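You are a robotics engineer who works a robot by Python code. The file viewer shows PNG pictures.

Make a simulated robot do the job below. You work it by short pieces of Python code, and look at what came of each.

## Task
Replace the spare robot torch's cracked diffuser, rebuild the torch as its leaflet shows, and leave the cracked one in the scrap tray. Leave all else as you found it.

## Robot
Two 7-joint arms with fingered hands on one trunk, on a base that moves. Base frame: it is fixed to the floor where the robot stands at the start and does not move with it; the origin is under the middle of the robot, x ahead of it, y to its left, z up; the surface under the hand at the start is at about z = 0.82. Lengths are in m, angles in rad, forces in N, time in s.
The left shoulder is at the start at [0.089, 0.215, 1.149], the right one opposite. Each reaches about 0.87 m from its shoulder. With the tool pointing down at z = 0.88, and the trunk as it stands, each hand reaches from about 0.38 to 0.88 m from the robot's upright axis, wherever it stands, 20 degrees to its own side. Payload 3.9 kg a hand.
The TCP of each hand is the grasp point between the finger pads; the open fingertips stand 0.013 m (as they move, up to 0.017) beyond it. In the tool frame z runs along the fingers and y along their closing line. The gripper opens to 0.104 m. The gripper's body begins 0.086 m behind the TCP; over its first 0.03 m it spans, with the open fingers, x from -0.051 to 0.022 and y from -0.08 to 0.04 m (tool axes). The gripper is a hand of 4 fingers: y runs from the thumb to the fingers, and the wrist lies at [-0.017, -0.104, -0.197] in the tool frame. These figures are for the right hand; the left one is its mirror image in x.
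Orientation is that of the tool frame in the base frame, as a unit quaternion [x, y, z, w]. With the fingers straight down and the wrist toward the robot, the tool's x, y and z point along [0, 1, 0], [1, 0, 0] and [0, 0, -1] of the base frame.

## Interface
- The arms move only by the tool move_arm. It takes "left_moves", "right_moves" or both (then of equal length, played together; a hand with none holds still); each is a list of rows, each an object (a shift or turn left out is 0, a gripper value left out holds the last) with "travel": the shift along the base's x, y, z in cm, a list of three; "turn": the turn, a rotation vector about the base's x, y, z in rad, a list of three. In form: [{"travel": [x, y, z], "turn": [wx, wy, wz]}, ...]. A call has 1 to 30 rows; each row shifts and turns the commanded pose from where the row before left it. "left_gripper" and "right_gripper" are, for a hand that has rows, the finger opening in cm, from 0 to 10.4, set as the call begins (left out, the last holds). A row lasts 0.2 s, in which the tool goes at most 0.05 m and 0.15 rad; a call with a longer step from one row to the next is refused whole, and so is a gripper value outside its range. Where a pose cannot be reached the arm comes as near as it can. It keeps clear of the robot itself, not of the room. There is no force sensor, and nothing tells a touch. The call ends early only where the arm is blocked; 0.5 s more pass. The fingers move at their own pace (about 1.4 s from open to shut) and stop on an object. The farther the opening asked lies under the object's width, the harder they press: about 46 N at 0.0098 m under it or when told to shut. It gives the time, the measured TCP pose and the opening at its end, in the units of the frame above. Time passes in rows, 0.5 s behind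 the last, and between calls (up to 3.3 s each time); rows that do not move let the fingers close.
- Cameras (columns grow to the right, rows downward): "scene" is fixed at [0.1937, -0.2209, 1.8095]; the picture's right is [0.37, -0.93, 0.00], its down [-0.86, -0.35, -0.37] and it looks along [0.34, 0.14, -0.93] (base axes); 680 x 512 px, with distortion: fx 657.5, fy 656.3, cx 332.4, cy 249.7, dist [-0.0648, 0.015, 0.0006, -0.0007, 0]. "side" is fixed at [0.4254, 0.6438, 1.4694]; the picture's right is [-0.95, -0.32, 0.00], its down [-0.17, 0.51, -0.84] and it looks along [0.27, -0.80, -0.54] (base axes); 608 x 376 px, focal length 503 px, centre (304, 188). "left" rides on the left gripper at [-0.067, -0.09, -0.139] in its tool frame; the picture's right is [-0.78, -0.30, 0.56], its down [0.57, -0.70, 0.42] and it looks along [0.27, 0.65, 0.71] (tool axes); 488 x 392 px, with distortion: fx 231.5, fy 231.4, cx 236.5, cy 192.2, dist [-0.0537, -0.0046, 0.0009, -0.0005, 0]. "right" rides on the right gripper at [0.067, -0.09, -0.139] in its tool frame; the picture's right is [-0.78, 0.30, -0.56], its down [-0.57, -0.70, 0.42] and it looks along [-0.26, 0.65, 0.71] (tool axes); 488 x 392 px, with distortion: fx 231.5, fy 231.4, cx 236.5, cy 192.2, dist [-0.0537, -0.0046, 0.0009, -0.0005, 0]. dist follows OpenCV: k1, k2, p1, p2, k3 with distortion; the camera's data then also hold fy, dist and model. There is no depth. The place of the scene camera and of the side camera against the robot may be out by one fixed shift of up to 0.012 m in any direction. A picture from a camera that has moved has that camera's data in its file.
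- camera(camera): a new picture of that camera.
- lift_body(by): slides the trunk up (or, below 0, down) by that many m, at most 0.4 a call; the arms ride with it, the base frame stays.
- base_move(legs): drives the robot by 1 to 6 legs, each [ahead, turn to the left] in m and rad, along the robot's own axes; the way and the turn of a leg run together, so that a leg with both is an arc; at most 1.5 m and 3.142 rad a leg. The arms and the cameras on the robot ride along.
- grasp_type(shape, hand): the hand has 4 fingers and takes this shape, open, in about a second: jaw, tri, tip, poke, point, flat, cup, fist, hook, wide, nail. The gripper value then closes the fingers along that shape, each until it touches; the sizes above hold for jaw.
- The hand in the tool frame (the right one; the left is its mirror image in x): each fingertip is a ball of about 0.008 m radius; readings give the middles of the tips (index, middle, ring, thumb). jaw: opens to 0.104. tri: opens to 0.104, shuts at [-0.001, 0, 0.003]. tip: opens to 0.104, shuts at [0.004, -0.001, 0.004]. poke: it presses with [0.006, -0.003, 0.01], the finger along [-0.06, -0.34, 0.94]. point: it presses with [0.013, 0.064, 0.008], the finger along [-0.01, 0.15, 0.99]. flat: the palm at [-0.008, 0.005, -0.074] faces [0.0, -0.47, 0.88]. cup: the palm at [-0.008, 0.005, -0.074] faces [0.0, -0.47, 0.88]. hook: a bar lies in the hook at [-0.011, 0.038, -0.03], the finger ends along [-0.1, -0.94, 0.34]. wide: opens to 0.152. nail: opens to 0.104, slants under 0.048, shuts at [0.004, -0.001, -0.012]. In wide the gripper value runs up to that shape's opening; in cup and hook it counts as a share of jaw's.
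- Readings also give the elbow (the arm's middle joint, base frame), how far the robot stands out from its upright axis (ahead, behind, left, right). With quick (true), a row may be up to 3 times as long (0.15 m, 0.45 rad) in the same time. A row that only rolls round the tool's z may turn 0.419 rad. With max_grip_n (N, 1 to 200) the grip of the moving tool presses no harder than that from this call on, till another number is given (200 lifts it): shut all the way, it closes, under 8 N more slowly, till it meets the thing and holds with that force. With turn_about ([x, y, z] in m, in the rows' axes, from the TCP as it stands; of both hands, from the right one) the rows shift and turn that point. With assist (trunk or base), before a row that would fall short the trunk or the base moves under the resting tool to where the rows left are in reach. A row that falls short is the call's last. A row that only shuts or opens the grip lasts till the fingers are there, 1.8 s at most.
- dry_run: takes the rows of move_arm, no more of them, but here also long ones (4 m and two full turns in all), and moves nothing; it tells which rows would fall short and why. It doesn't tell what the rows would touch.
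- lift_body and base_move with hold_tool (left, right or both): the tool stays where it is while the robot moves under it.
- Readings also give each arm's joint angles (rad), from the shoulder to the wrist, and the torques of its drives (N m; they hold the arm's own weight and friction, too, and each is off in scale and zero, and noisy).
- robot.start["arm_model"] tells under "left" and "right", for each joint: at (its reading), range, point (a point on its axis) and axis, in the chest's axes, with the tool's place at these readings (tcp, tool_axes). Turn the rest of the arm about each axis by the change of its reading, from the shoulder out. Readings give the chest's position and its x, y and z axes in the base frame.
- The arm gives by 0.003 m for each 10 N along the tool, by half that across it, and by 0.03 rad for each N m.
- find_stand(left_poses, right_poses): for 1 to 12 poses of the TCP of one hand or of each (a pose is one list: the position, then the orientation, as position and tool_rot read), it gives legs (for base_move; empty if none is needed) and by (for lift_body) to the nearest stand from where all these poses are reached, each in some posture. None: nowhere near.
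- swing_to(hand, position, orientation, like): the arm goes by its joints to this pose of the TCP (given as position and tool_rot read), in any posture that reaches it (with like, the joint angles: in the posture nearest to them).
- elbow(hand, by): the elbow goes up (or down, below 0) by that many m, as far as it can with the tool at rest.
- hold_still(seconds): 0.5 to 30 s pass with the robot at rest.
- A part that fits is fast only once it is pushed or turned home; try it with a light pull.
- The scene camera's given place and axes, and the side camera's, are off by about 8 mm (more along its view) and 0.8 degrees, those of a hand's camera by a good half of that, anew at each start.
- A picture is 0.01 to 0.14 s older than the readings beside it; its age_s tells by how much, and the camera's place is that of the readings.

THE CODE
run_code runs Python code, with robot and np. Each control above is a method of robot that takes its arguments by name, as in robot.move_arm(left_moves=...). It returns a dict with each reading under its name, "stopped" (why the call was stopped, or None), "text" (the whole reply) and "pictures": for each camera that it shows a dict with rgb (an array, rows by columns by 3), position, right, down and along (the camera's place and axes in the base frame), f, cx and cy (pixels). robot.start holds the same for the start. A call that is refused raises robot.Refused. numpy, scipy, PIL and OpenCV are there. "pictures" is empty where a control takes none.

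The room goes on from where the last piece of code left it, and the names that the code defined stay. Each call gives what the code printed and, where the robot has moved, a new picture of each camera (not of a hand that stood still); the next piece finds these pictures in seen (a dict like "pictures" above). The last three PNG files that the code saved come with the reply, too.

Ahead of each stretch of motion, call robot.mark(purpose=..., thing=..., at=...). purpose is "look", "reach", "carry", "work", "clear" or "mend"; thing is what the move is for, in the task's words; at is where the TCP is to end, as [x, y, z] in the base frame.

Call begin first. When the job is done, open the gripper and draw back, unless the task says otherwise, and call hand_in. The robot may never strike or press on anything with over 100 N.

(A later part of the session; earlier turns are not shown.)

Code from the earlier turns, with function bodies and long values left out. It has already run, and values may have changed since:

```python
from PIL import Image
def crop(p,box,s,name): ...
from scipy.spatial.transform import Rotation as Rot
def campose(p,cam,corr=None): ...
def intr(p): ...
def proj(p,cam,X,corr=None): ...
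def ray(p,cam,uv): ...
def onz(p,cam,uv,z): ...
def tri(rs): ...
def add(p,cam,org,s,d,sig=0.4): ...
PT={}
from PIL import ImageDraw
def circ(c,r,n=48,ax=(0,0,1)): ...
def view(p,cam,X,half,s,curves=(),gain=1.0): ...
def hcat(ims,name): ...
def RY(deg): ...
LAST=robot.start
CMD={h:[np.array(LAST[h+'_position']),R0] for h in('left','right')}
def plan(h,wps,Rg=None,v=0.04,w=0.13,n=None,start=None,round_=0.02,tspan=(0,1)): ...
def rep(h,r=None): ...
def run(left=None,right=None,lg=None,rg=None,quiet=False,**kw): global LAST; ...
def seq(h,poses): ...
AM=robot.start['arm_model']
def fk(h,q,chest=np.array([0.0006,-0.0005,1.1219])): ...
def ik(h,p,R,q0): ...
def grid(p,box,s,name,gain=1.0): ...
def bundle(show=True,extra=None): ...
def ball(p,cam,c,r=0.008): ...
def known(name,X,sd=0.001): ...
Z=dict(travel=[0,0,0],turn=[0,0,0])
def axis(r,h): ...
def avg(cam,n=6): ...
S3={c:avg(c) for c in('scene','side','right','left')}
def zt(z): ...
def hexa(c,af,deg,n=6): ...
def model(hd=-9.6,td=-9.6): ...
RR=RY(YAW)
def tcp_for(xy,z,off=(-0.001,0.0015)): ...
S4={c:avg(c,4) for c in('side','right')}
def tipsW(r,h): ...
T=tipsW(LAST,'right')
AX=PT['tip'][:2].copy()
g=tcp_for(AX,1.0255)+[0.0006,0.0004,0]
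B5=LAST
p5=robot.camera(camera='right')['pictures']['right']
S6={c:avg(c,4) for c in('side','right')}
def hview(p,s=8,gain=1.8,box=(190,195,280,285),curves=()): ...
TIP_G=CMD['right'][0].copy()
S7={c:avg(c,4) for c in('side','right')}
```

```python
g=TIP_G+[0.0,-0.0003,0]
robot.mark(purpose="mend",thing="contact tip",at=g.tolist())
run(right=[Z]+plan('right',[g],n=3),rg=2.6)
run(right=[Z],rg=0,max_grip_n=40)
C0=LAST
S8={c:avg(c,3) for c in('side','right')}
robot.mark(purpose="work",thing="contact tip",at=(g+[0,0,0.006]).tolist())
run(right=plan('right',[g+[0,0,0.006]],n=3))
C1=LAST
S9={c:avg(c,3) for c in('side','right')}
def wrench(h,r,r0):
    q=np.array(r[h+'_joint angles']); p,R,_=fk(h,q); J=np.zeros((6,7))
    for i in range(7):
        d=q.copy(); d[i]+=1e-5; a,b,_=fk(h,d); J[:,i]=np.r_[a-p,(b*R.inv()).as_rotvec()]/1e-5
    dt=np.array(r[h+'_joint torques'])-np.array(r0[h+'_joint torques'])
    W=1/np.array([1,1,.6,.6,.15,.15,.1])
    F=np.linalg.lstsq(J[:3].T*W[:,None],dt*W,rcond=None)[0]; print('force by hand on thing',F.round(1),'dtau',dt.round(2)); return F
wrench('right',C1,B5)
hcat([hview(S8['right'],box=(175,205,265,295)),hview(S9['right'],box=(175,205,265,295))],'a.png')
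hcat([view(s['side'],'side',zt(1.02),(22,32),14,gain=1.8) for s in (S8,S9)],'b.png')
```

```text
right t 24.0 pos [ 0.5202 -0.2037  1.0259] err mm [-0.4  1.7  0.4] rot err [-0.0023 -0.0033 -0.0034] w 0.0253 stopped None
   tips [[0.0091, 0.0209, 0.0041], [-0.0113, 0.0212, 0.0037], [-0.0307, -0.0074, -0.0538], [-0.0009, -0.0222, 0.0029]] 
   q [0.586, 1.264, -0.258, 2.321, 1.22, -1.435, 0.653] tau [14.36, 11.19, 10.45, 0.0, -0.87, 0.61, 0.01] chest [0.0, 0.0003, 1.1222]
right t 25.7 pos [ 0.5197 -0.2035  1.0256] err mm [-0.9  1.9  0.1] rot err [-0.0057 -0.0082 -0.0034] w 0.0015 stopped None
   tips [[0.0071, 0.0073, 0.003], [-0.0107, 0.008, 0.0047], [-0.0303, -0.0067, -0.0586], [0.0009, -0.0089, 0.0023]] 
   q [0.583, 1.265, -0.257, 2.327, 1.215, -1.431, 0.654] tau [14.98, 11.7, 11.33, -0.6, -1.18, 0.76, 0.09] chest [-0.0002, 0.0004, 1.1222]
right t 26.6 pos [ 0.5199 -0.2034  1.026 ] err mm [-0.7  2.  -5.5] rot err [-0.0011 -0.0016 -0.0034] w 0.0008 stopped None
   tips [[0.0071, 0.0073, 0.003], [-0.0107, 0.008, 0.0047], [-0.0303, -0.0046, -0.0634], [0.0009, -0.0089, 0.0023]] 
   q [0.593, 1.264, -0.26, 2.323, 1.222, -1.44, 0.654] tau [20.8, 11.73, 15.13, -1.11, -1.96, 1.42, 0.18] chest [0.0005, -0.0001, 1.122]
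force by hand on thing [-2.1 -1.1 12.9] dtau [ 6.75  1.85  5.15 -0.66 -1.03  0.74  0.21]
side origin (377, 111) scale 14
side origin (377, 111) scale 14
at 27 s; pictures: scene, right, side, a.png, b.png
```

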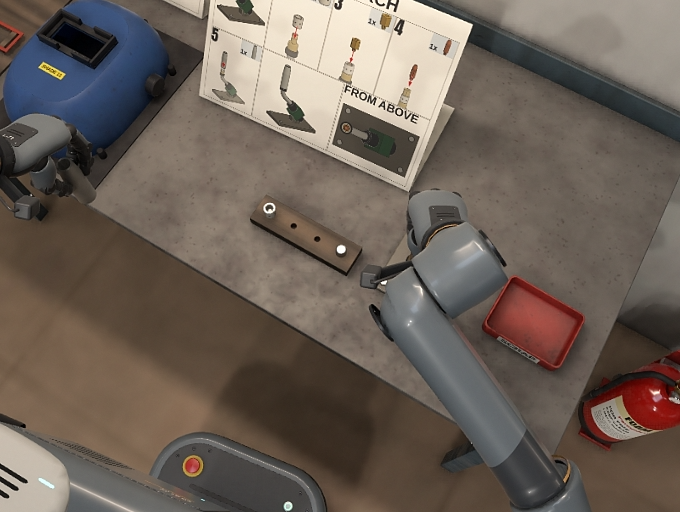

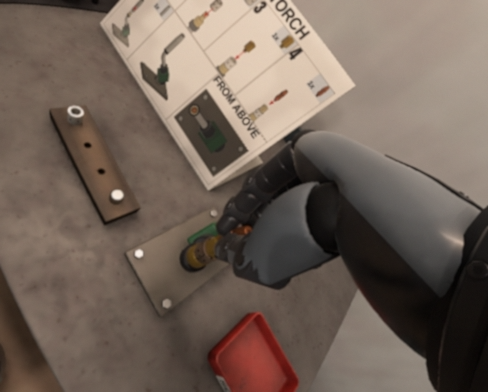

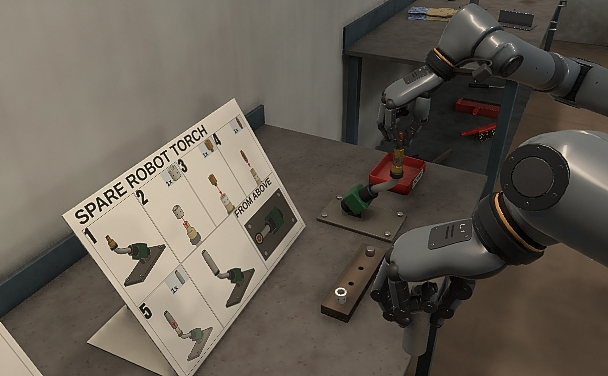

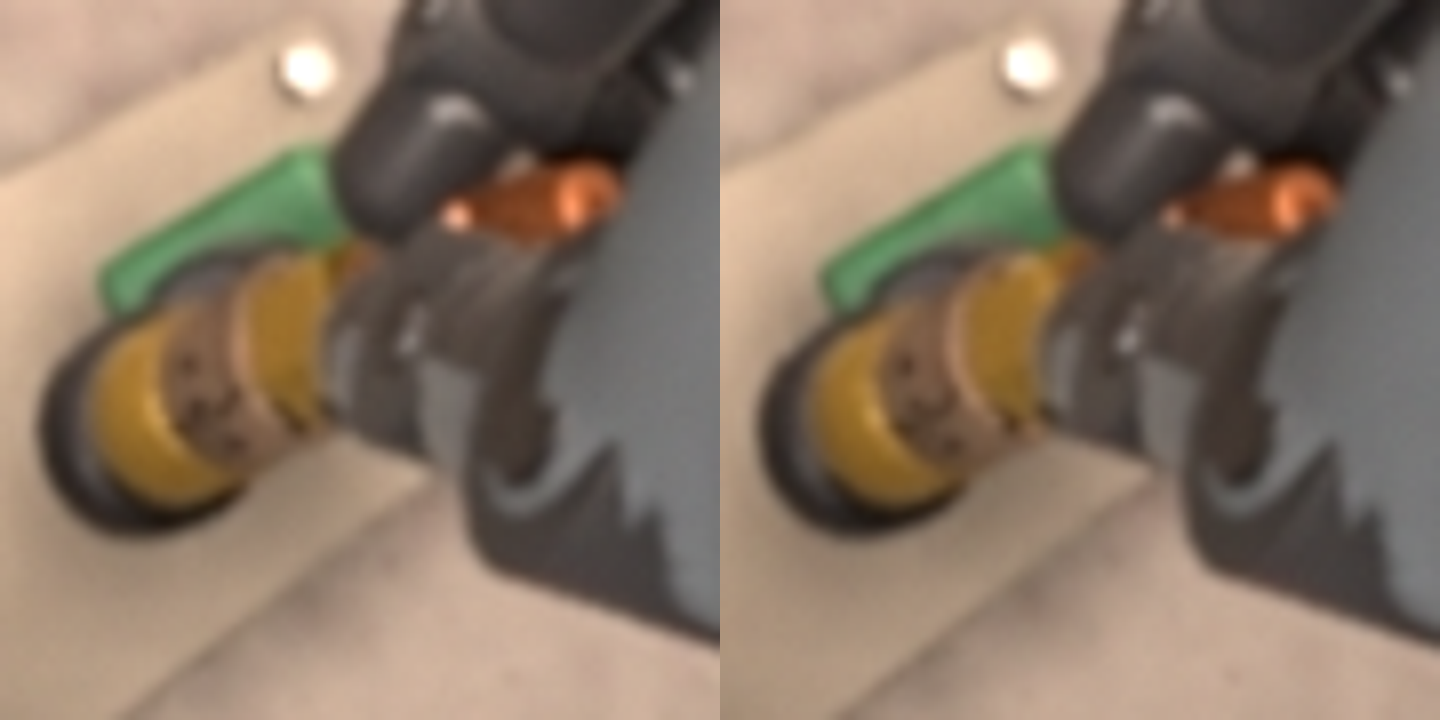

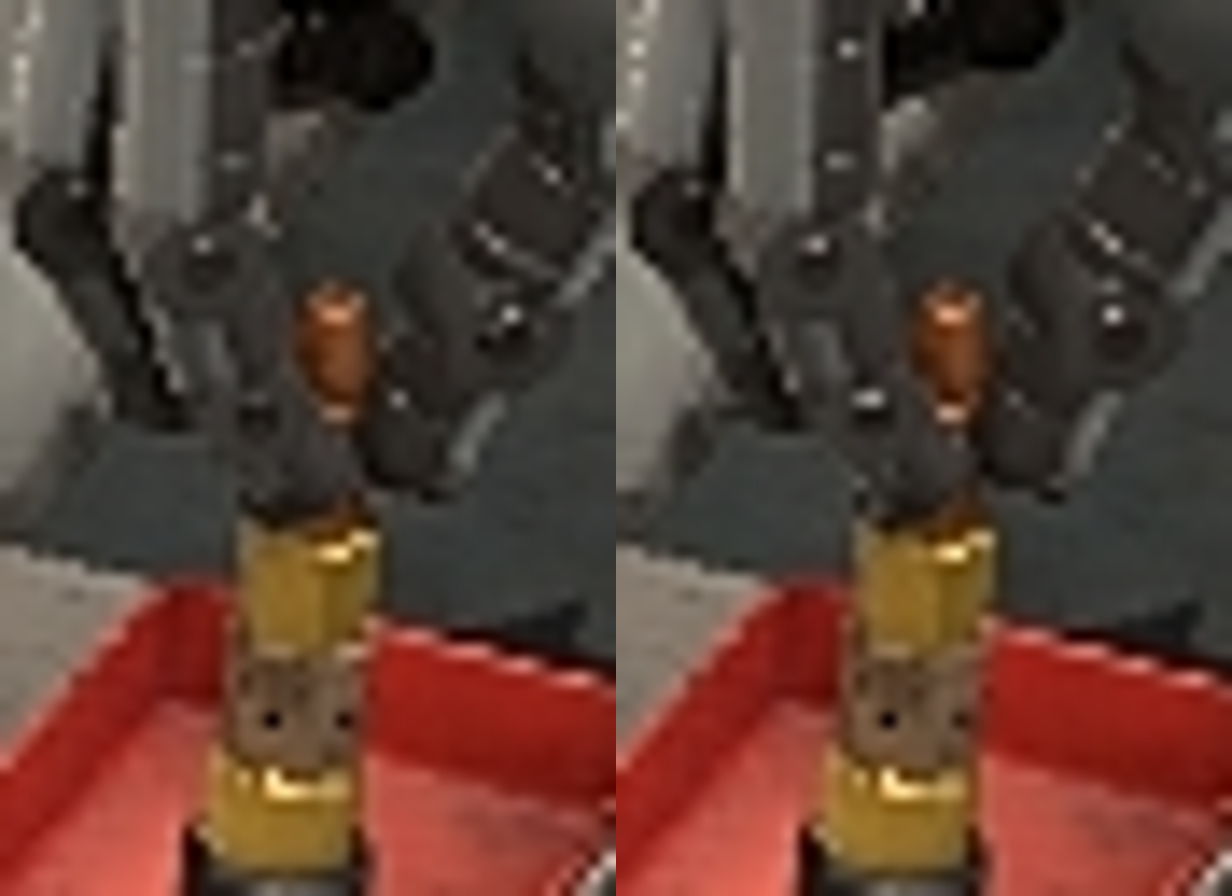

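```python
for dz in (0,0.1,0.2):
    print('trunk +',dz)
    for sgn in(1,-1):
        q=np.array(LAST['right_joint angles'])
        for y in range(20,20+sgn*150,sgn*15):
            q=ik('right',np.array([0.521,-0.205,1.025-dz]),RY(y),q)
            if (y-20)%30==0: print('  ',y,q.round(2),(fk('right',q)[2][3]+[0,0,dz]).round(2))
def twist(h,deg,dz=0.0,step=0.13,off=(-0.0015,0.0),n=None):
    p,R=CMD[h]; c=p+R.apply([off[0],off[1],0]); n=n or max(1,int(np.ceil(abs(np.radians(deg))/step))); rows=[];pp=p.copy()
    for i in range(1,n+1):
        q=c+Rot.from_euler('z',deg*i/n,degrees=True).apply(p-c)+[0,0,dz*i/n]
        rows.append(dict(travel=((q-pp)*100).tolist(),turn=[0,0,np.radians(deg)/n])); pp=q
    return rows
robot.mark(purpose="work",thing="contact tip",at=(g+[0,0,0.002]).tolist())
run(right=[dict(travel=[0,0,-0.4],turn=[0,0,0])]+twist('right',30,step=0.1))
C2=LAST; wrench('right',C2,B5)
S10={c:avg(c,3) for c in('side','right')}
hcat([hview(S9['right'],box=(175,205,265,295)),hview(S10['right'],box=(175,205,265,295))],'a.png')
hcat([view(s['side'],'side',zt(1.02),(22,32),14,gain=1.8) for s in (S9,S10)],'b.png')
```

```text
trunk + 0
   20 [ 0.59  1.26 -0.26  2.32  1.22 -1.44  0.66] [ 0.2  -0.48  1.07]
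   50 [ 0.59  1.18 -0.16  2.16  1.54 -1.43  0.03] [ 0.21 -0.47  1.06]
   80 [ 0.71  1.06 -0.18  1.94  1.79 -1.63 -0.51] [ 0.25 -0.45  1.05]
   110 [ 0.87  0.94 -0.25  1.72  1.93 -1.91 -0.95] [ 0.29 -0.42  1.05]
   140 [ 1.02  0.82 -0.34  1.54  1.99 -2.21 -1.32] [ 0.32 -0.38  1.06]
   20 [ 0.59  1.26 -0.26  2.32  1.22 -1.44  0.66] [ 0.2  -0.48  1.07]
   -10 [ 0.74  1.2  -0.46  2.36  0.96 -1.73  1.23] [ 0.23 -0.47  1.07]
   -40 [ 0.91  1.04 -0.63  2.28  0.87 -2.12  1.71] [ 0.28 -0.43  1.07]
   -70 [ 0.99  0.83 -0.67  2.11  0.87 -2.47  2.17] [ 0.32 -0.38  1.05]
   -100 [ 0.98  0.56 -0.55  1.87  0.84 -2.78  2.6 ] [ 0.34 -0.32  1.02]
trunk + 0.1
   20 [ 0.39  1.22 -0.39  2.33  0.96 -1.25  0.65] [ 0.17 -0.48  1.14]
   50 [ 0.41  1.2  -0.3   2.19  1.39 -1.2  -0.03] [ 0.18 -0.48  1.14]
   80 [ 0.55  1.09 -0.3   1.98  1.7  -1.43 -0.64] [ 0.21 -0.46  1.13]
   110 [ 0.72  0.97 -0.38  1.75  1.85 -1.74 -1.1 ] [ 0.26 -0.43  1.13]
   140 [ 0.88  0.85 -0.48  1.58  1.88 -2.03 -1.5 ] [ 0.3  -0.4   1.14]
   20 [ 0.39  1.22 -0.39  2.33  0.96 -1.25  0.65] [ 0.17 -0.48  1.14]
   -10 [ 0.49  1.09 -0.55  2.36  0.64 -1.6   1.21] [ 0.2  -0.46  1.11]
   -40 [ 0.63  0.91 -0.68  2.26  0.51 -2.02  1.65] [ 0.25 -0.42  1.09]
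   -70 [ 0.71  0.68 -0.69  2.07  0.46 -2.37  2.03] [ 0.28 -0.36  1.07]
   -100 [ 0.75  0.45 -0.58  1.83  0.41 -2.63  2.38] [ 0.3  -0.3   1.05]
trunk + 0.2
   20 [ 0.25  1.11 -0.55  2.24  0.7  -1.09  0.64] [ 0.15 -0.47  1.19]
   50 [ 0.33  1.17 -0.5   2.13  1.23 -0.98 -0.09] [ 0.17 -0.48  1.22]
   80 [ 0.47  1.08 -0.48  1.92  1.62 -1.23 -0.76] [ 0.2  -0.46  1.21]
   110 [ 0.65  0.96 -0.55  1.7   1.77 -1.56 -1.25] [ 0.25 -0.43  1.21]
   140 [ 0.81  0.85 -0.66  1.52  1.79 -1.85 -1.67] [ 0.29 -0.4   1.22]
   20 [ 0.25  1.11 -0.55  2.24  0.7  -1.09  0.64] [ 0.15 -0.47  1.19]
   -10 [ 0.28  0.93 -0.63  2.24  0.34 -1.46  1.14] [ 0.17 -0.44  1.15]
   -40 [ 0.38  0.72 -0.7   2.13  0.16 -1.86  1.54] [ 0.2  -0.39  1.12]
   -70 [ 0.46  0.5  -0.68  1.93  0.07 -2.18  1.87] [ 0.23 -0.33  1.1 ]
   -100 [ 0.54  0.29 -0.56  1.69  0.02 -2.41  2.21] [ 0.25 -0.27  1.09]
right t 28.5 pos [ 0.5187 -0.2059  1.0251] err mm [-1.2 -0.  -2.4] rot err [ 0.0005 -0.0044 -0.0004] w 0.0009 stopped None
   tips [[0.0071, 0.0073, 0.003], [-0.0117, 0.0064, 0.004], [-0.0295, -0.0042, -0.0645], [0.0033, -0.0087, 0.0018]] 
   q [0.583, 1.204, -0.161, 2.168, 1.559, -1.407, 0.019] tau [20.31, 10.25, 13.08, 0.89, -0.57, 1.56, 0.15] chest [-0.001, -0.0019, 1.1233]
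force by hand on thing [-3.4  1.5 10.3] dtau [6.26 0.37 3.1  1.34 0.36 0.88 0.18]
side origin (377, 111) scale 14
side origin (377, 111) scale 14
at 28 s; pictures: scene, right, side, a.png, b.png
```

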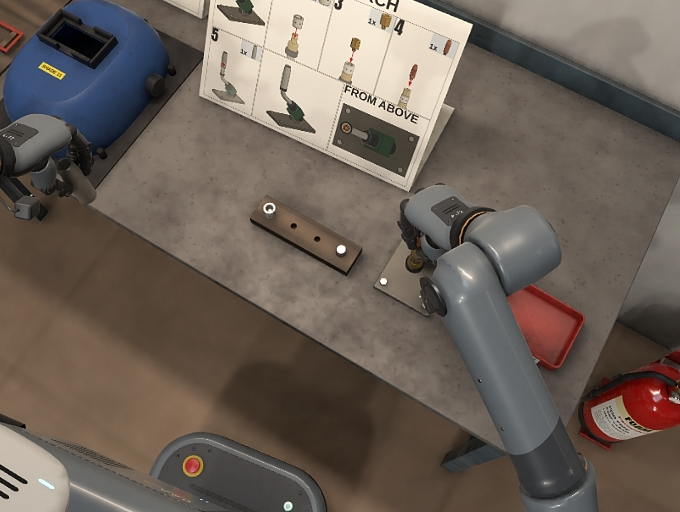

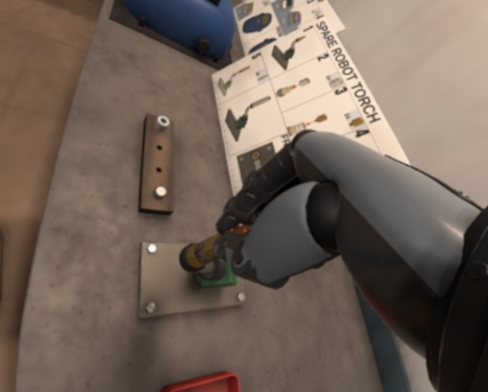

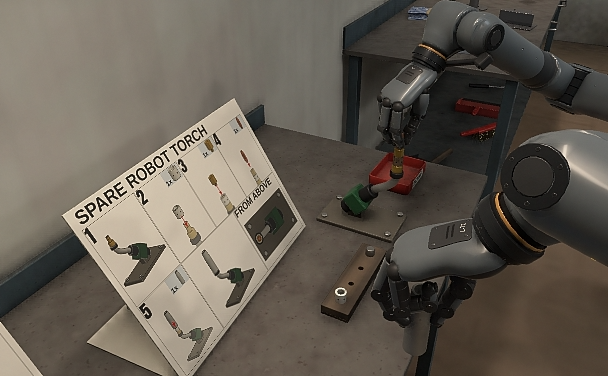

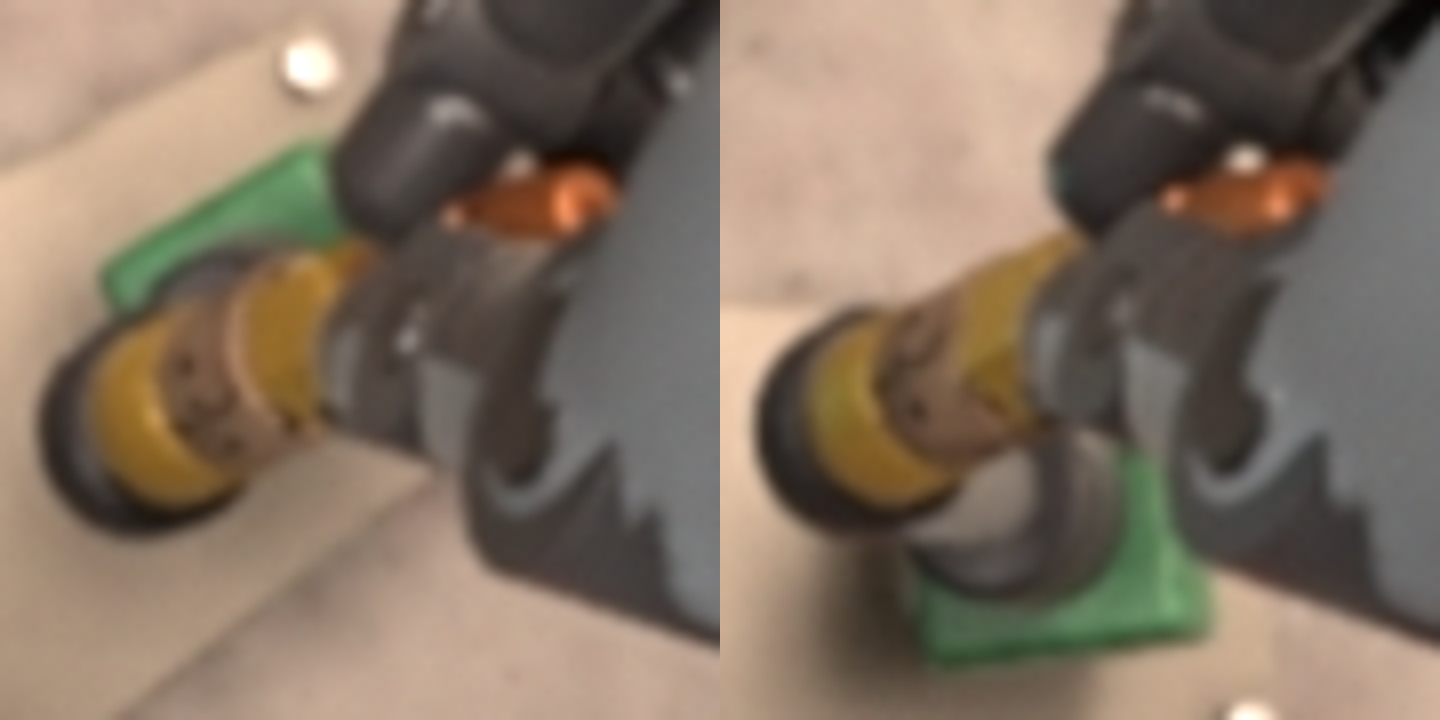

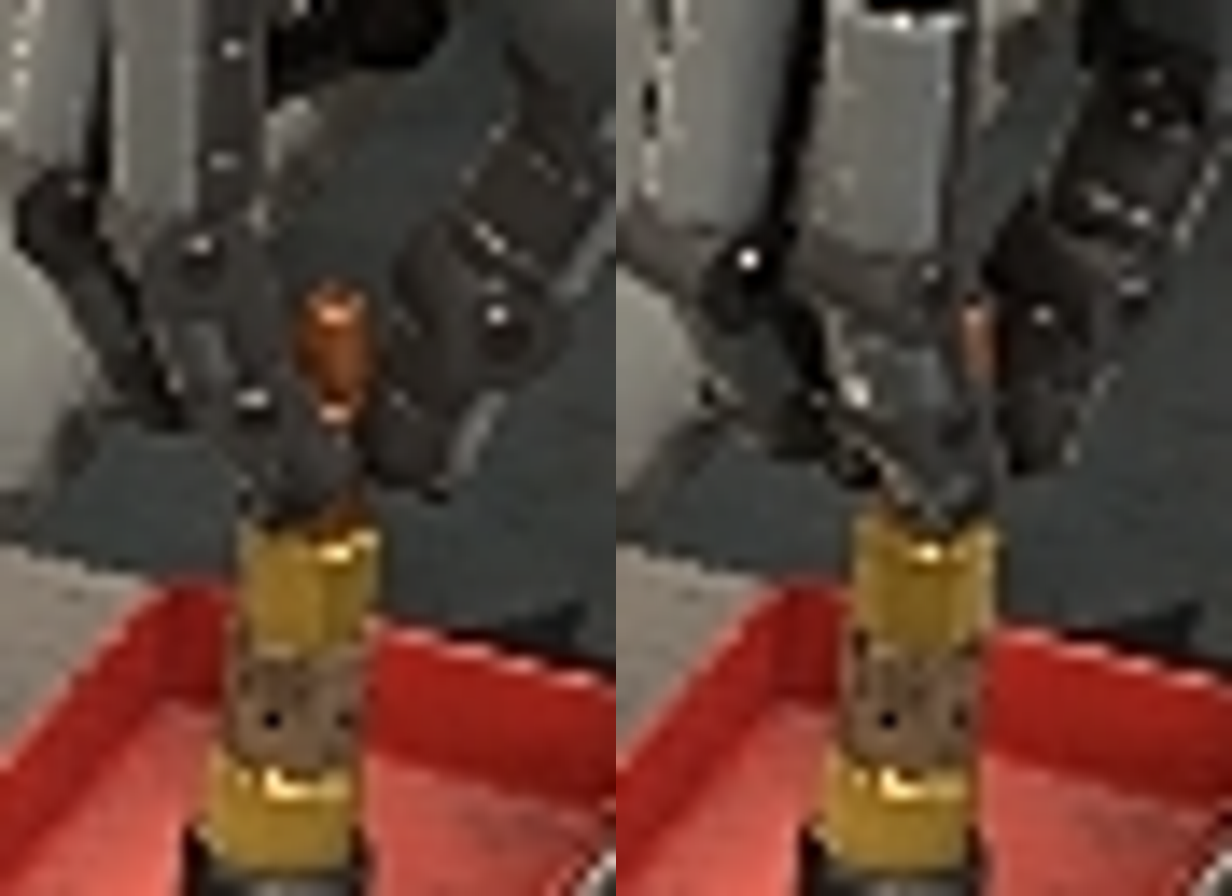

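```python
rows=twist('right',60,step=0.13)
print(robot.dry_run(right_moves=rows)['text'].split('\n')[0])
run(right=rows,rg=0,max_grip_n=22)
C3=LAST; wrench('right',C3,B5)
S11={c:avg(c,3) for c in('side','right','scene')}
hcat([hview(S10['right'],box=(175,205,265,295)),hview(S11['right'],box=(175,205,265,295))],'a.png')
hcat([view(S11[c],c,zt(1.02),(22,32),14,gain=1.8) for c in('side','scene')],'b.png')
```

```text
every row is in reach
right t 30.7 pos [ 0.5196 -0.2073  1.0259] err mm [-0.1  0.  -1.6] rot err [ 0.0082 -0.0006 -0.0021] w 0.0019 stopped None
   tips [[0.0066, 0.0052, 0.0042], [-0.0109, 0.0087, 0.0039], [-0.0295, -0.0042, -0.0645], [-0.0026, -0.0111, 0.0017]] 
   q [0.918, 1.054, -0.367, 1.719, 2.033, -1.817, -1.0] tau [24.62, 8.9, 12.02, 2.04, 0.34, 1.09, -0.03] chest [-0.0001, -0.0012, 1.1255]
force by hand on thing [-2.8  2.4 11.7] dtau [10.57 -0.98  2.04  2.49  1.27  0.41  0.  ]
side origin (377, 111) scale 14
scene origin (398, 214) scale 14
at 31 s; pictures: scene, right, side, a.png, b.png
```

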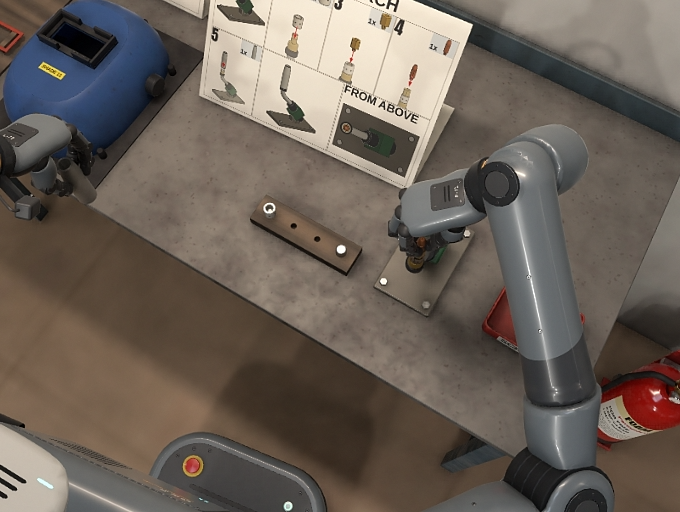

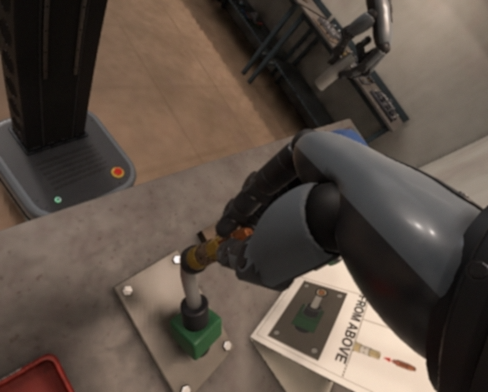

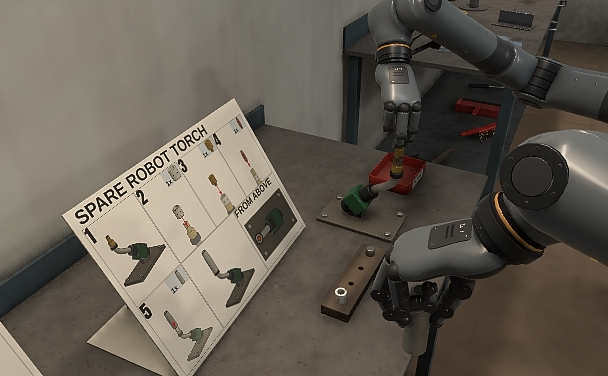

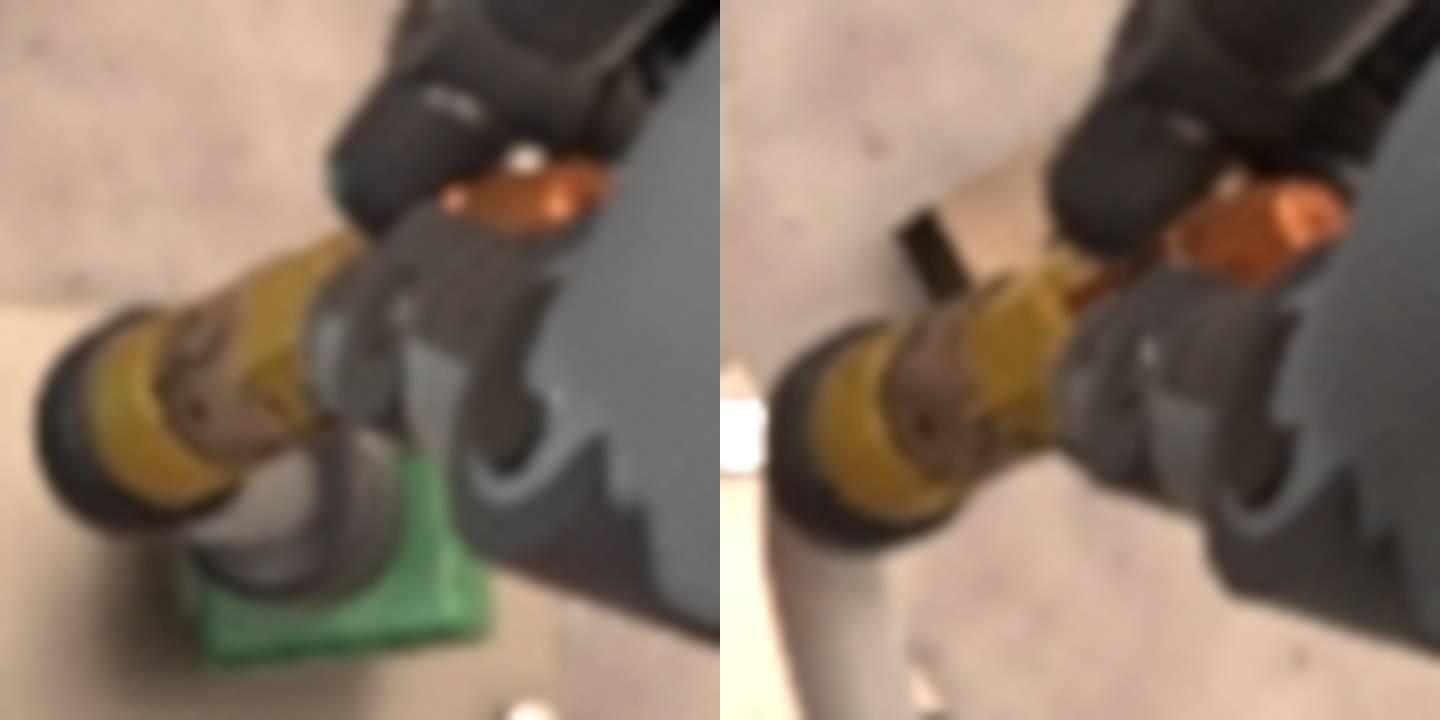

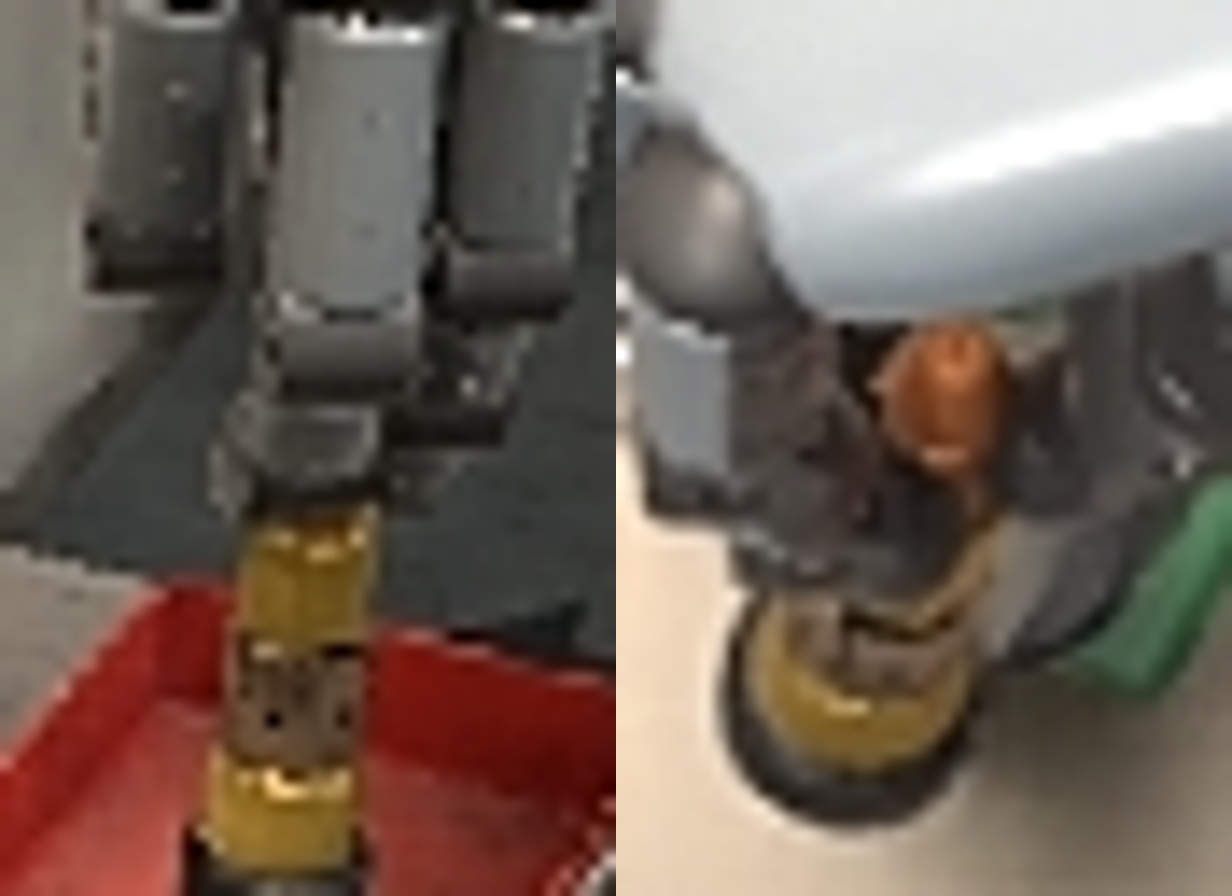

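```python
S11={c:avg(c,8) for c in('side','right','scene')}
hcat([view(s['side'],'side',zt(0.995),(10,20),22,gain=1.9) for s in (S3,S10,S11)],'a.png')
hcat([view(s['scene'],'scene',zt(0.995),(14,18),24,gain=1.5) for s in (S3,S11)],'b.png')
P5=dict(p5)
hcat([hview(s,s=12,box=(175,235,215,280),gain=2.0) for s in (p5,S10['right'],S11['right'])],'c.png')
```

```text
side origin (388, 135) scale 22
side origin (388, 135) scale 22
side origin (388, 135) scale 22
scene origin (404, 235) scale 24
scene origin (404, 235) scale 24
at 31 s; pictures: a.png, b.png, c.png
```

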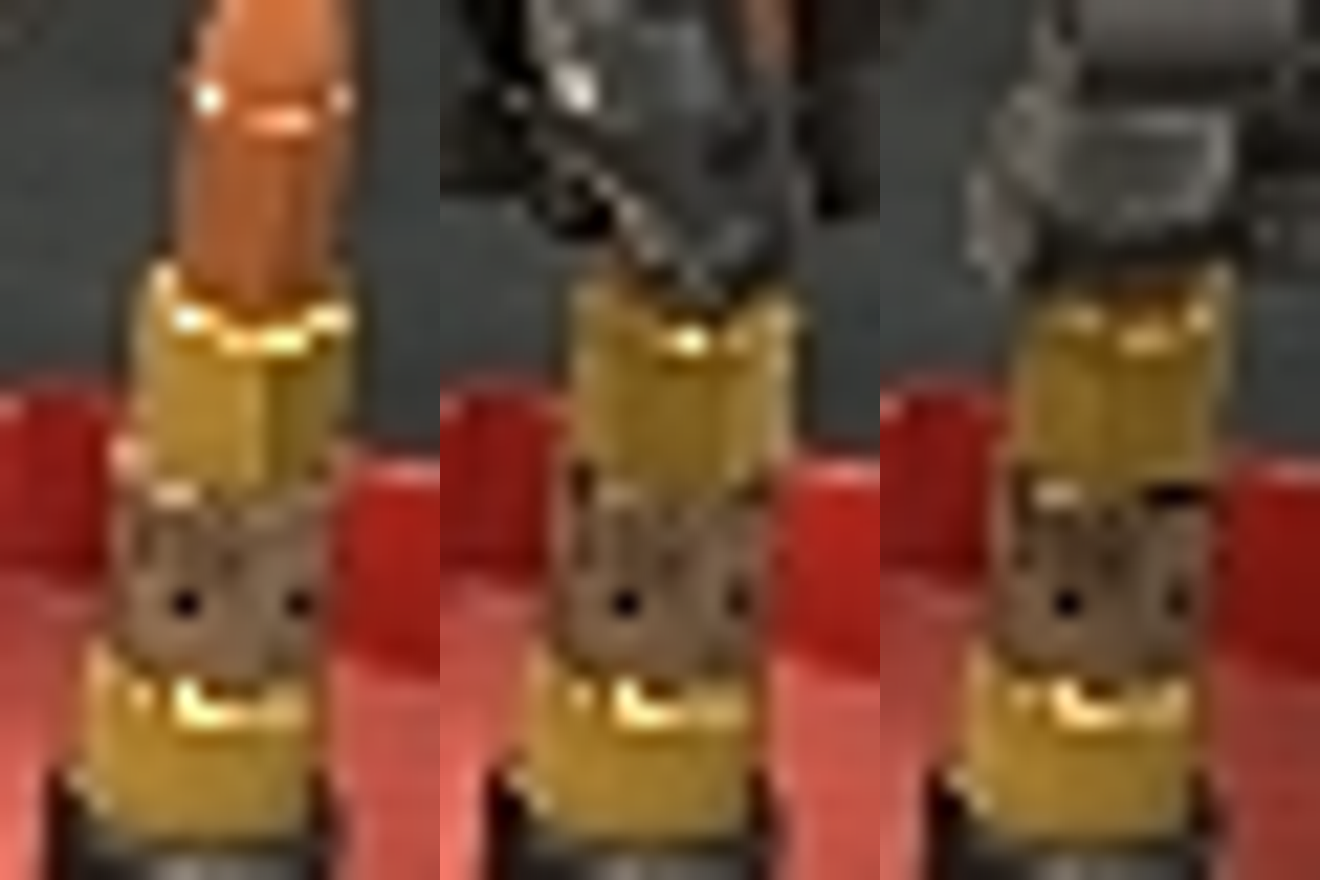

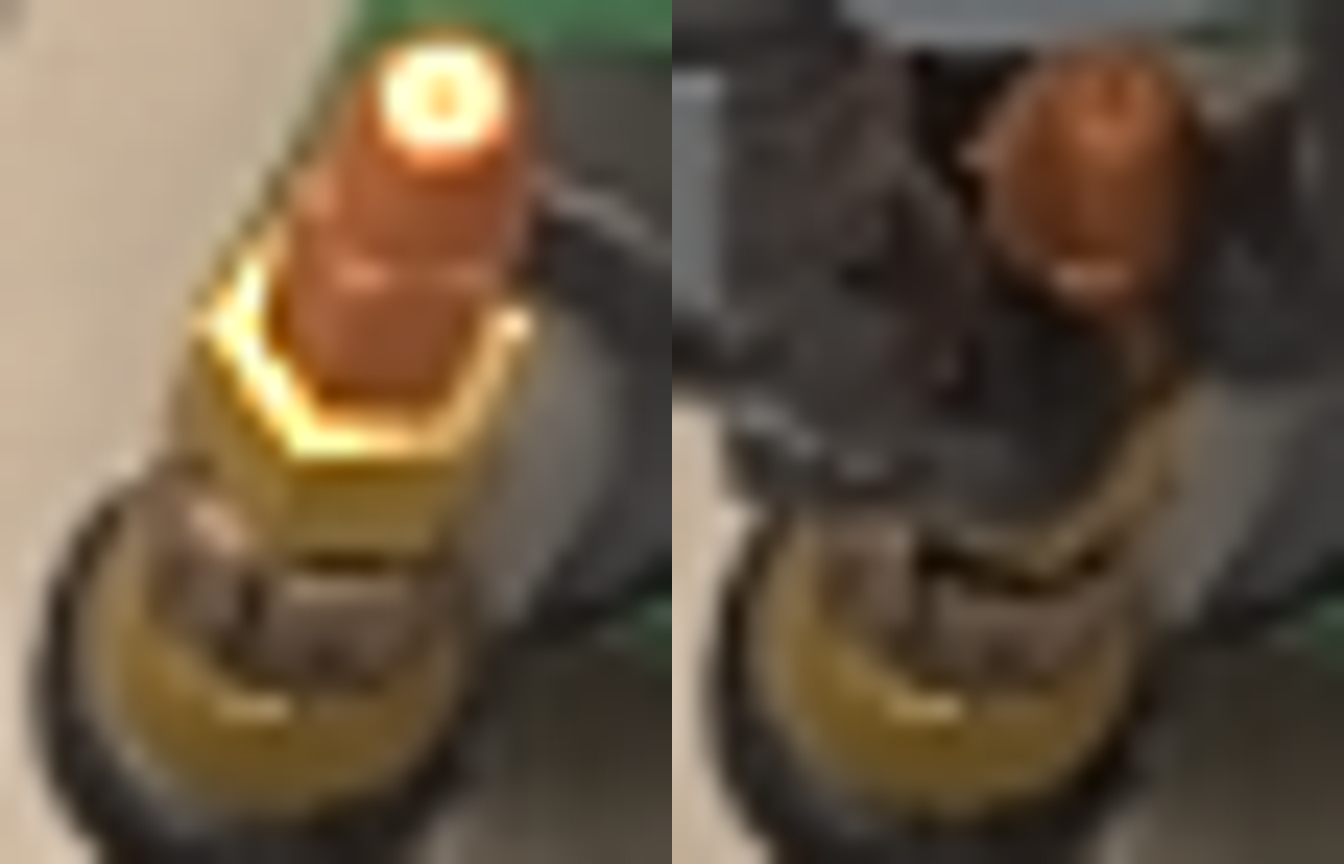

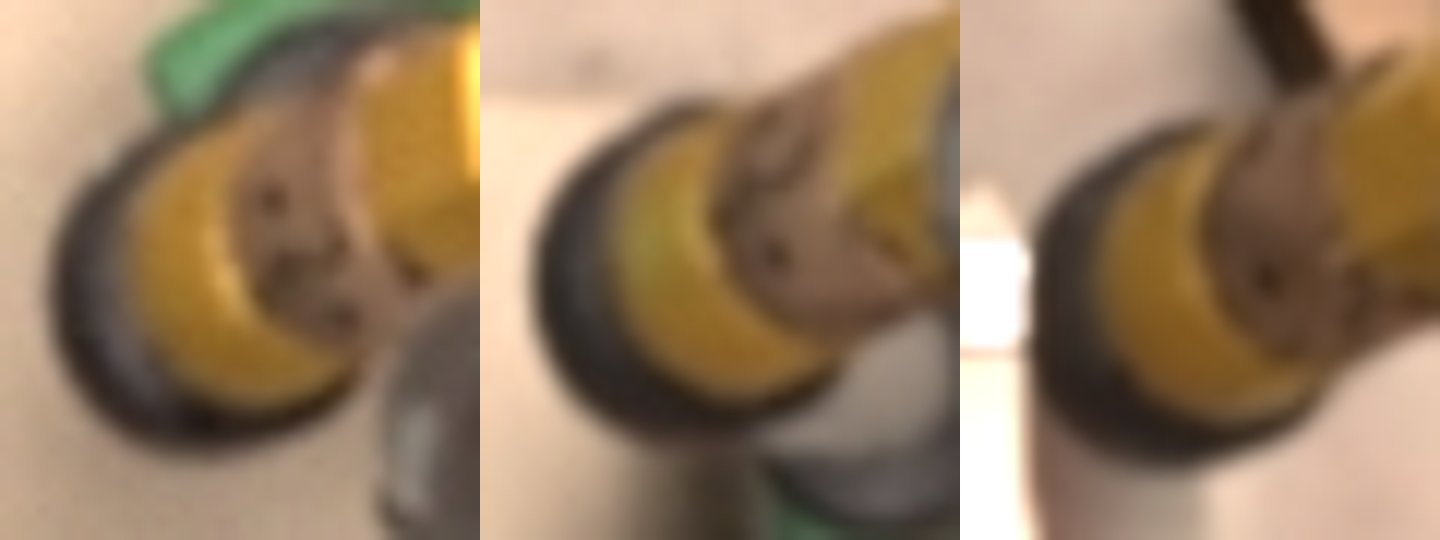

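```python
run(right=[Z]+[dict(travel=[0,0,0.2],turn=[0,0,0])]*3+[dict(travel=[0,0,0.1],turn=[0,0,0])],rg=0,max_grip_n=32)
C4=LAST; wrench('right',C4,C3)
S12={c:avg(c,3) for c in('side','right','scene')}
hcat([hview(S11['right'],box=(175,205,265,295)),hview(S12['right'],box=(175,205,265,295))],'a.png')
hcat([view(S12[c],c,zt(1.02),(22,32),14,gain=1.8) for c in('side','scene')],'b.png')
```

```text
right t 31.7 pos [ 0.5197 -0.2097  1.0294] err mm [ 0.  -2.4 -5.1] rot err [0.0013 0.0043 0.0058] w 0.0009 stopped None
   tips [[0.0073, 0.0063, 0.0029], [-0.0112, 0.0089, 0.0047], [-0.0295, -0.0042, -0.0645], [-0.0015, -0.0095, 0.0027]] 
   q [0.96, 1.098, -0.429, 1.71, 2.077, -1.789, -1.018] tau [31.71, 11.92, 16.7, 0.98, 0.26, 1.27, 0.1] chest [0.0012, -0.0005, 1.1221]
force by hand on thing [ 1.4 -3.7 14.4] dtau [ 7.09  3.02  4.68 -1.06 -0.08  0.18  0.13]
side origin (377, 111) scale 14
scene origin (398, 214) scale 14
at 32 s; pictures: scene, side, a.png, b.png
```

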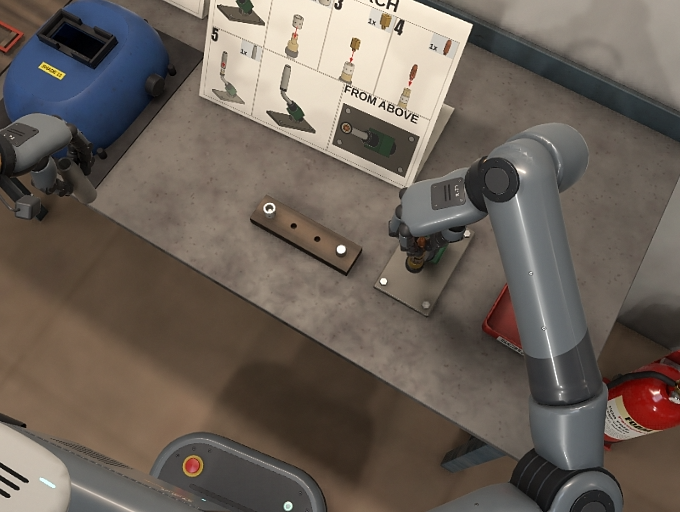

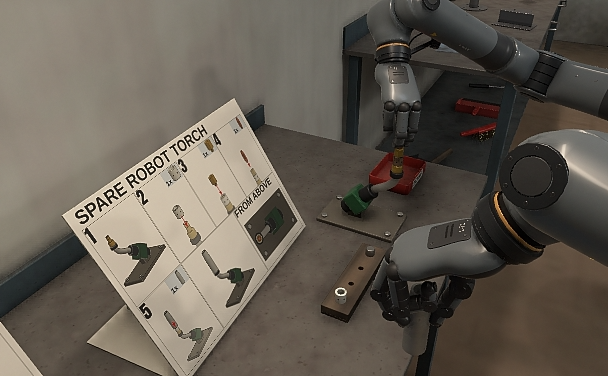

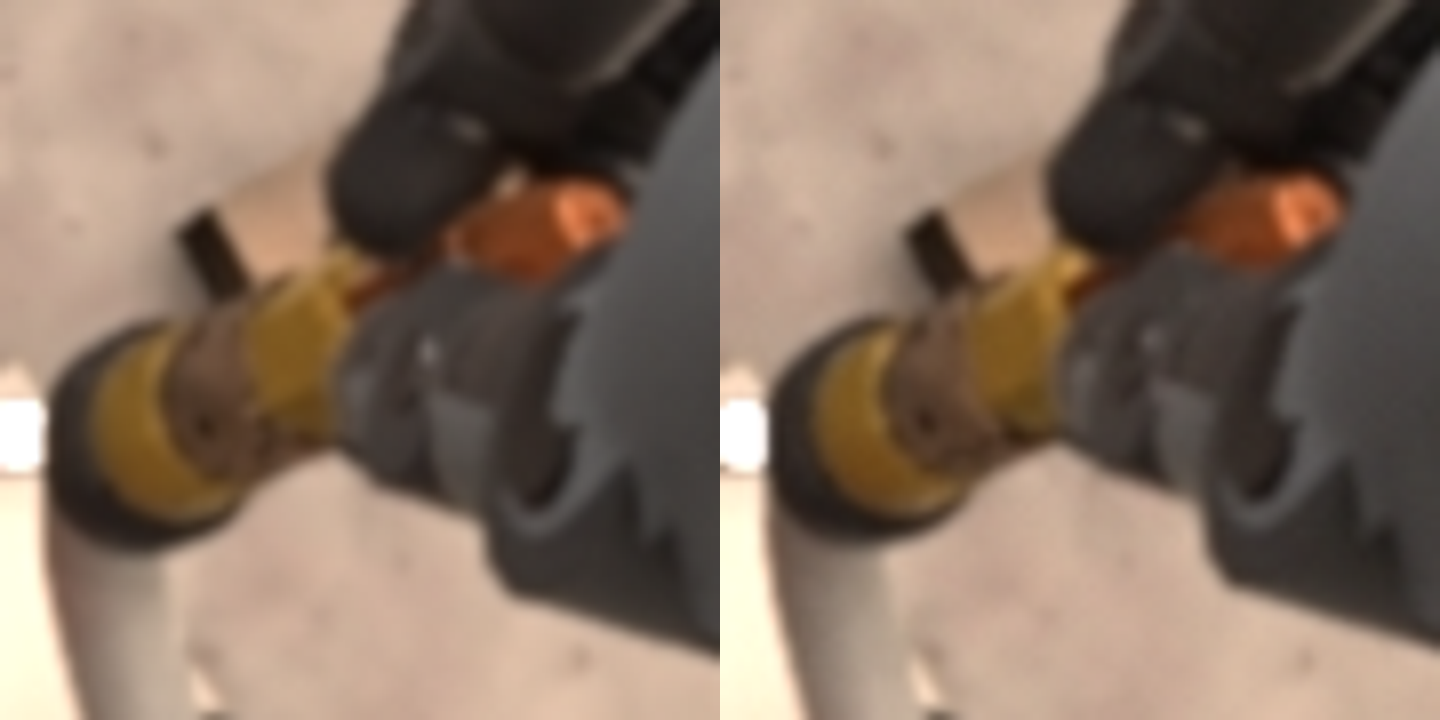

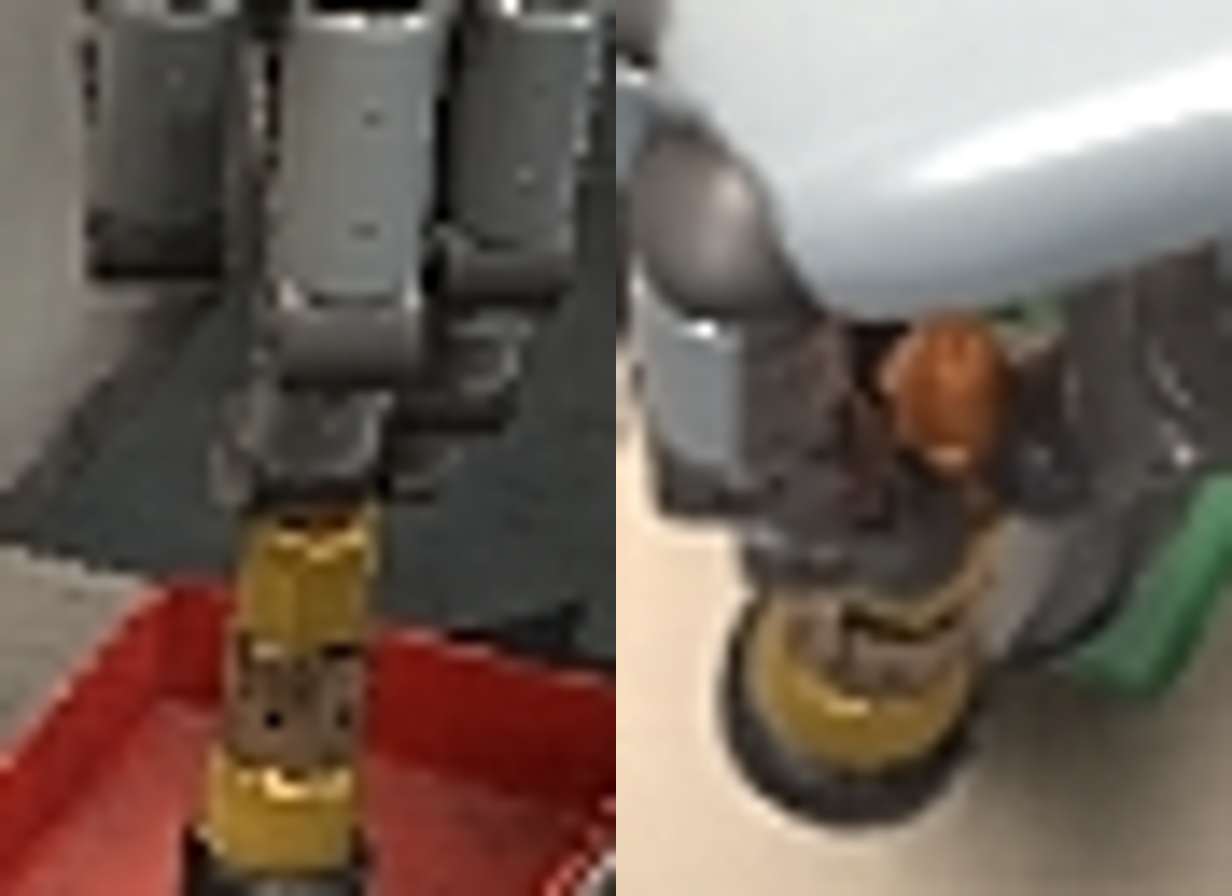

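```python
robot.mark(purpose="work",thing="contact tip",at=TIP_G.tolist())
run(right=[dict(travel=[0,0,-0.45],turn=[0,0,0])]*2,quiet=True)
run(right=[Z],rg=2.6)
D0=LAST; S13={c:avg(c,4) for c in('side','right','scene')}
rows=twist('right',-116,step=0.148)
print(robot.dry_run(right_moves=rows)['text'].split('\n')[0])
hcat([view(s['side'],'side',zt(1.005),(10,24),18,gain=1.9) for s in (S3,S13)]+[view(s['scene'],'scene',zt(1.005),(11,18),24,gain=1.5) for s in (S3,S13)],'a.png')
grid(S13['right'],(110,205,280,392),7,'b.png',1.5)
for n in('FL','FR','NL','NR','tip'): print(n,(proj(S13['right'],'right',PT[n])-[110,205]+0.5)*7)
```

```text
right t 34.1 pos [ 0.5188 -0.2069  1.0255] err mm [-0.9  0.4  0. ] rot err [ 0.0023 -0.0016  0.0038] w 0.0255 stopped None
   tips [[0.0087, 0.0212, 0.0041], [-0.0113, 0.0216, 0.0044], [-0.0303, -0.0076, -0.0541], [0.0002, -0.0217, 0.0031]] 
   q [0.955, 1.098, -0.429, 1.716, 2.07, -1.782, -1.018] tau [19.77, 11.09, 10.45, 1.0, -0.1, 0.42, -0.03] chest [0.0002, -0.0001, 1.1218]
every row is in reach
side origin (389, 126) scale 18
side origin (389, 126) scale 18
scene origin (407, 232) scale 24
scene origin (407, 232) scale 24
FL [821.4022 981.1736]
FR [ 527.9577 1299.3685]
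NL [469.5927 379.9885]
NR [122.6492 594.8706]
tip [960.6454 191.3802]
at 34 s; pictures: scene, right, side, a.png, b.png
```

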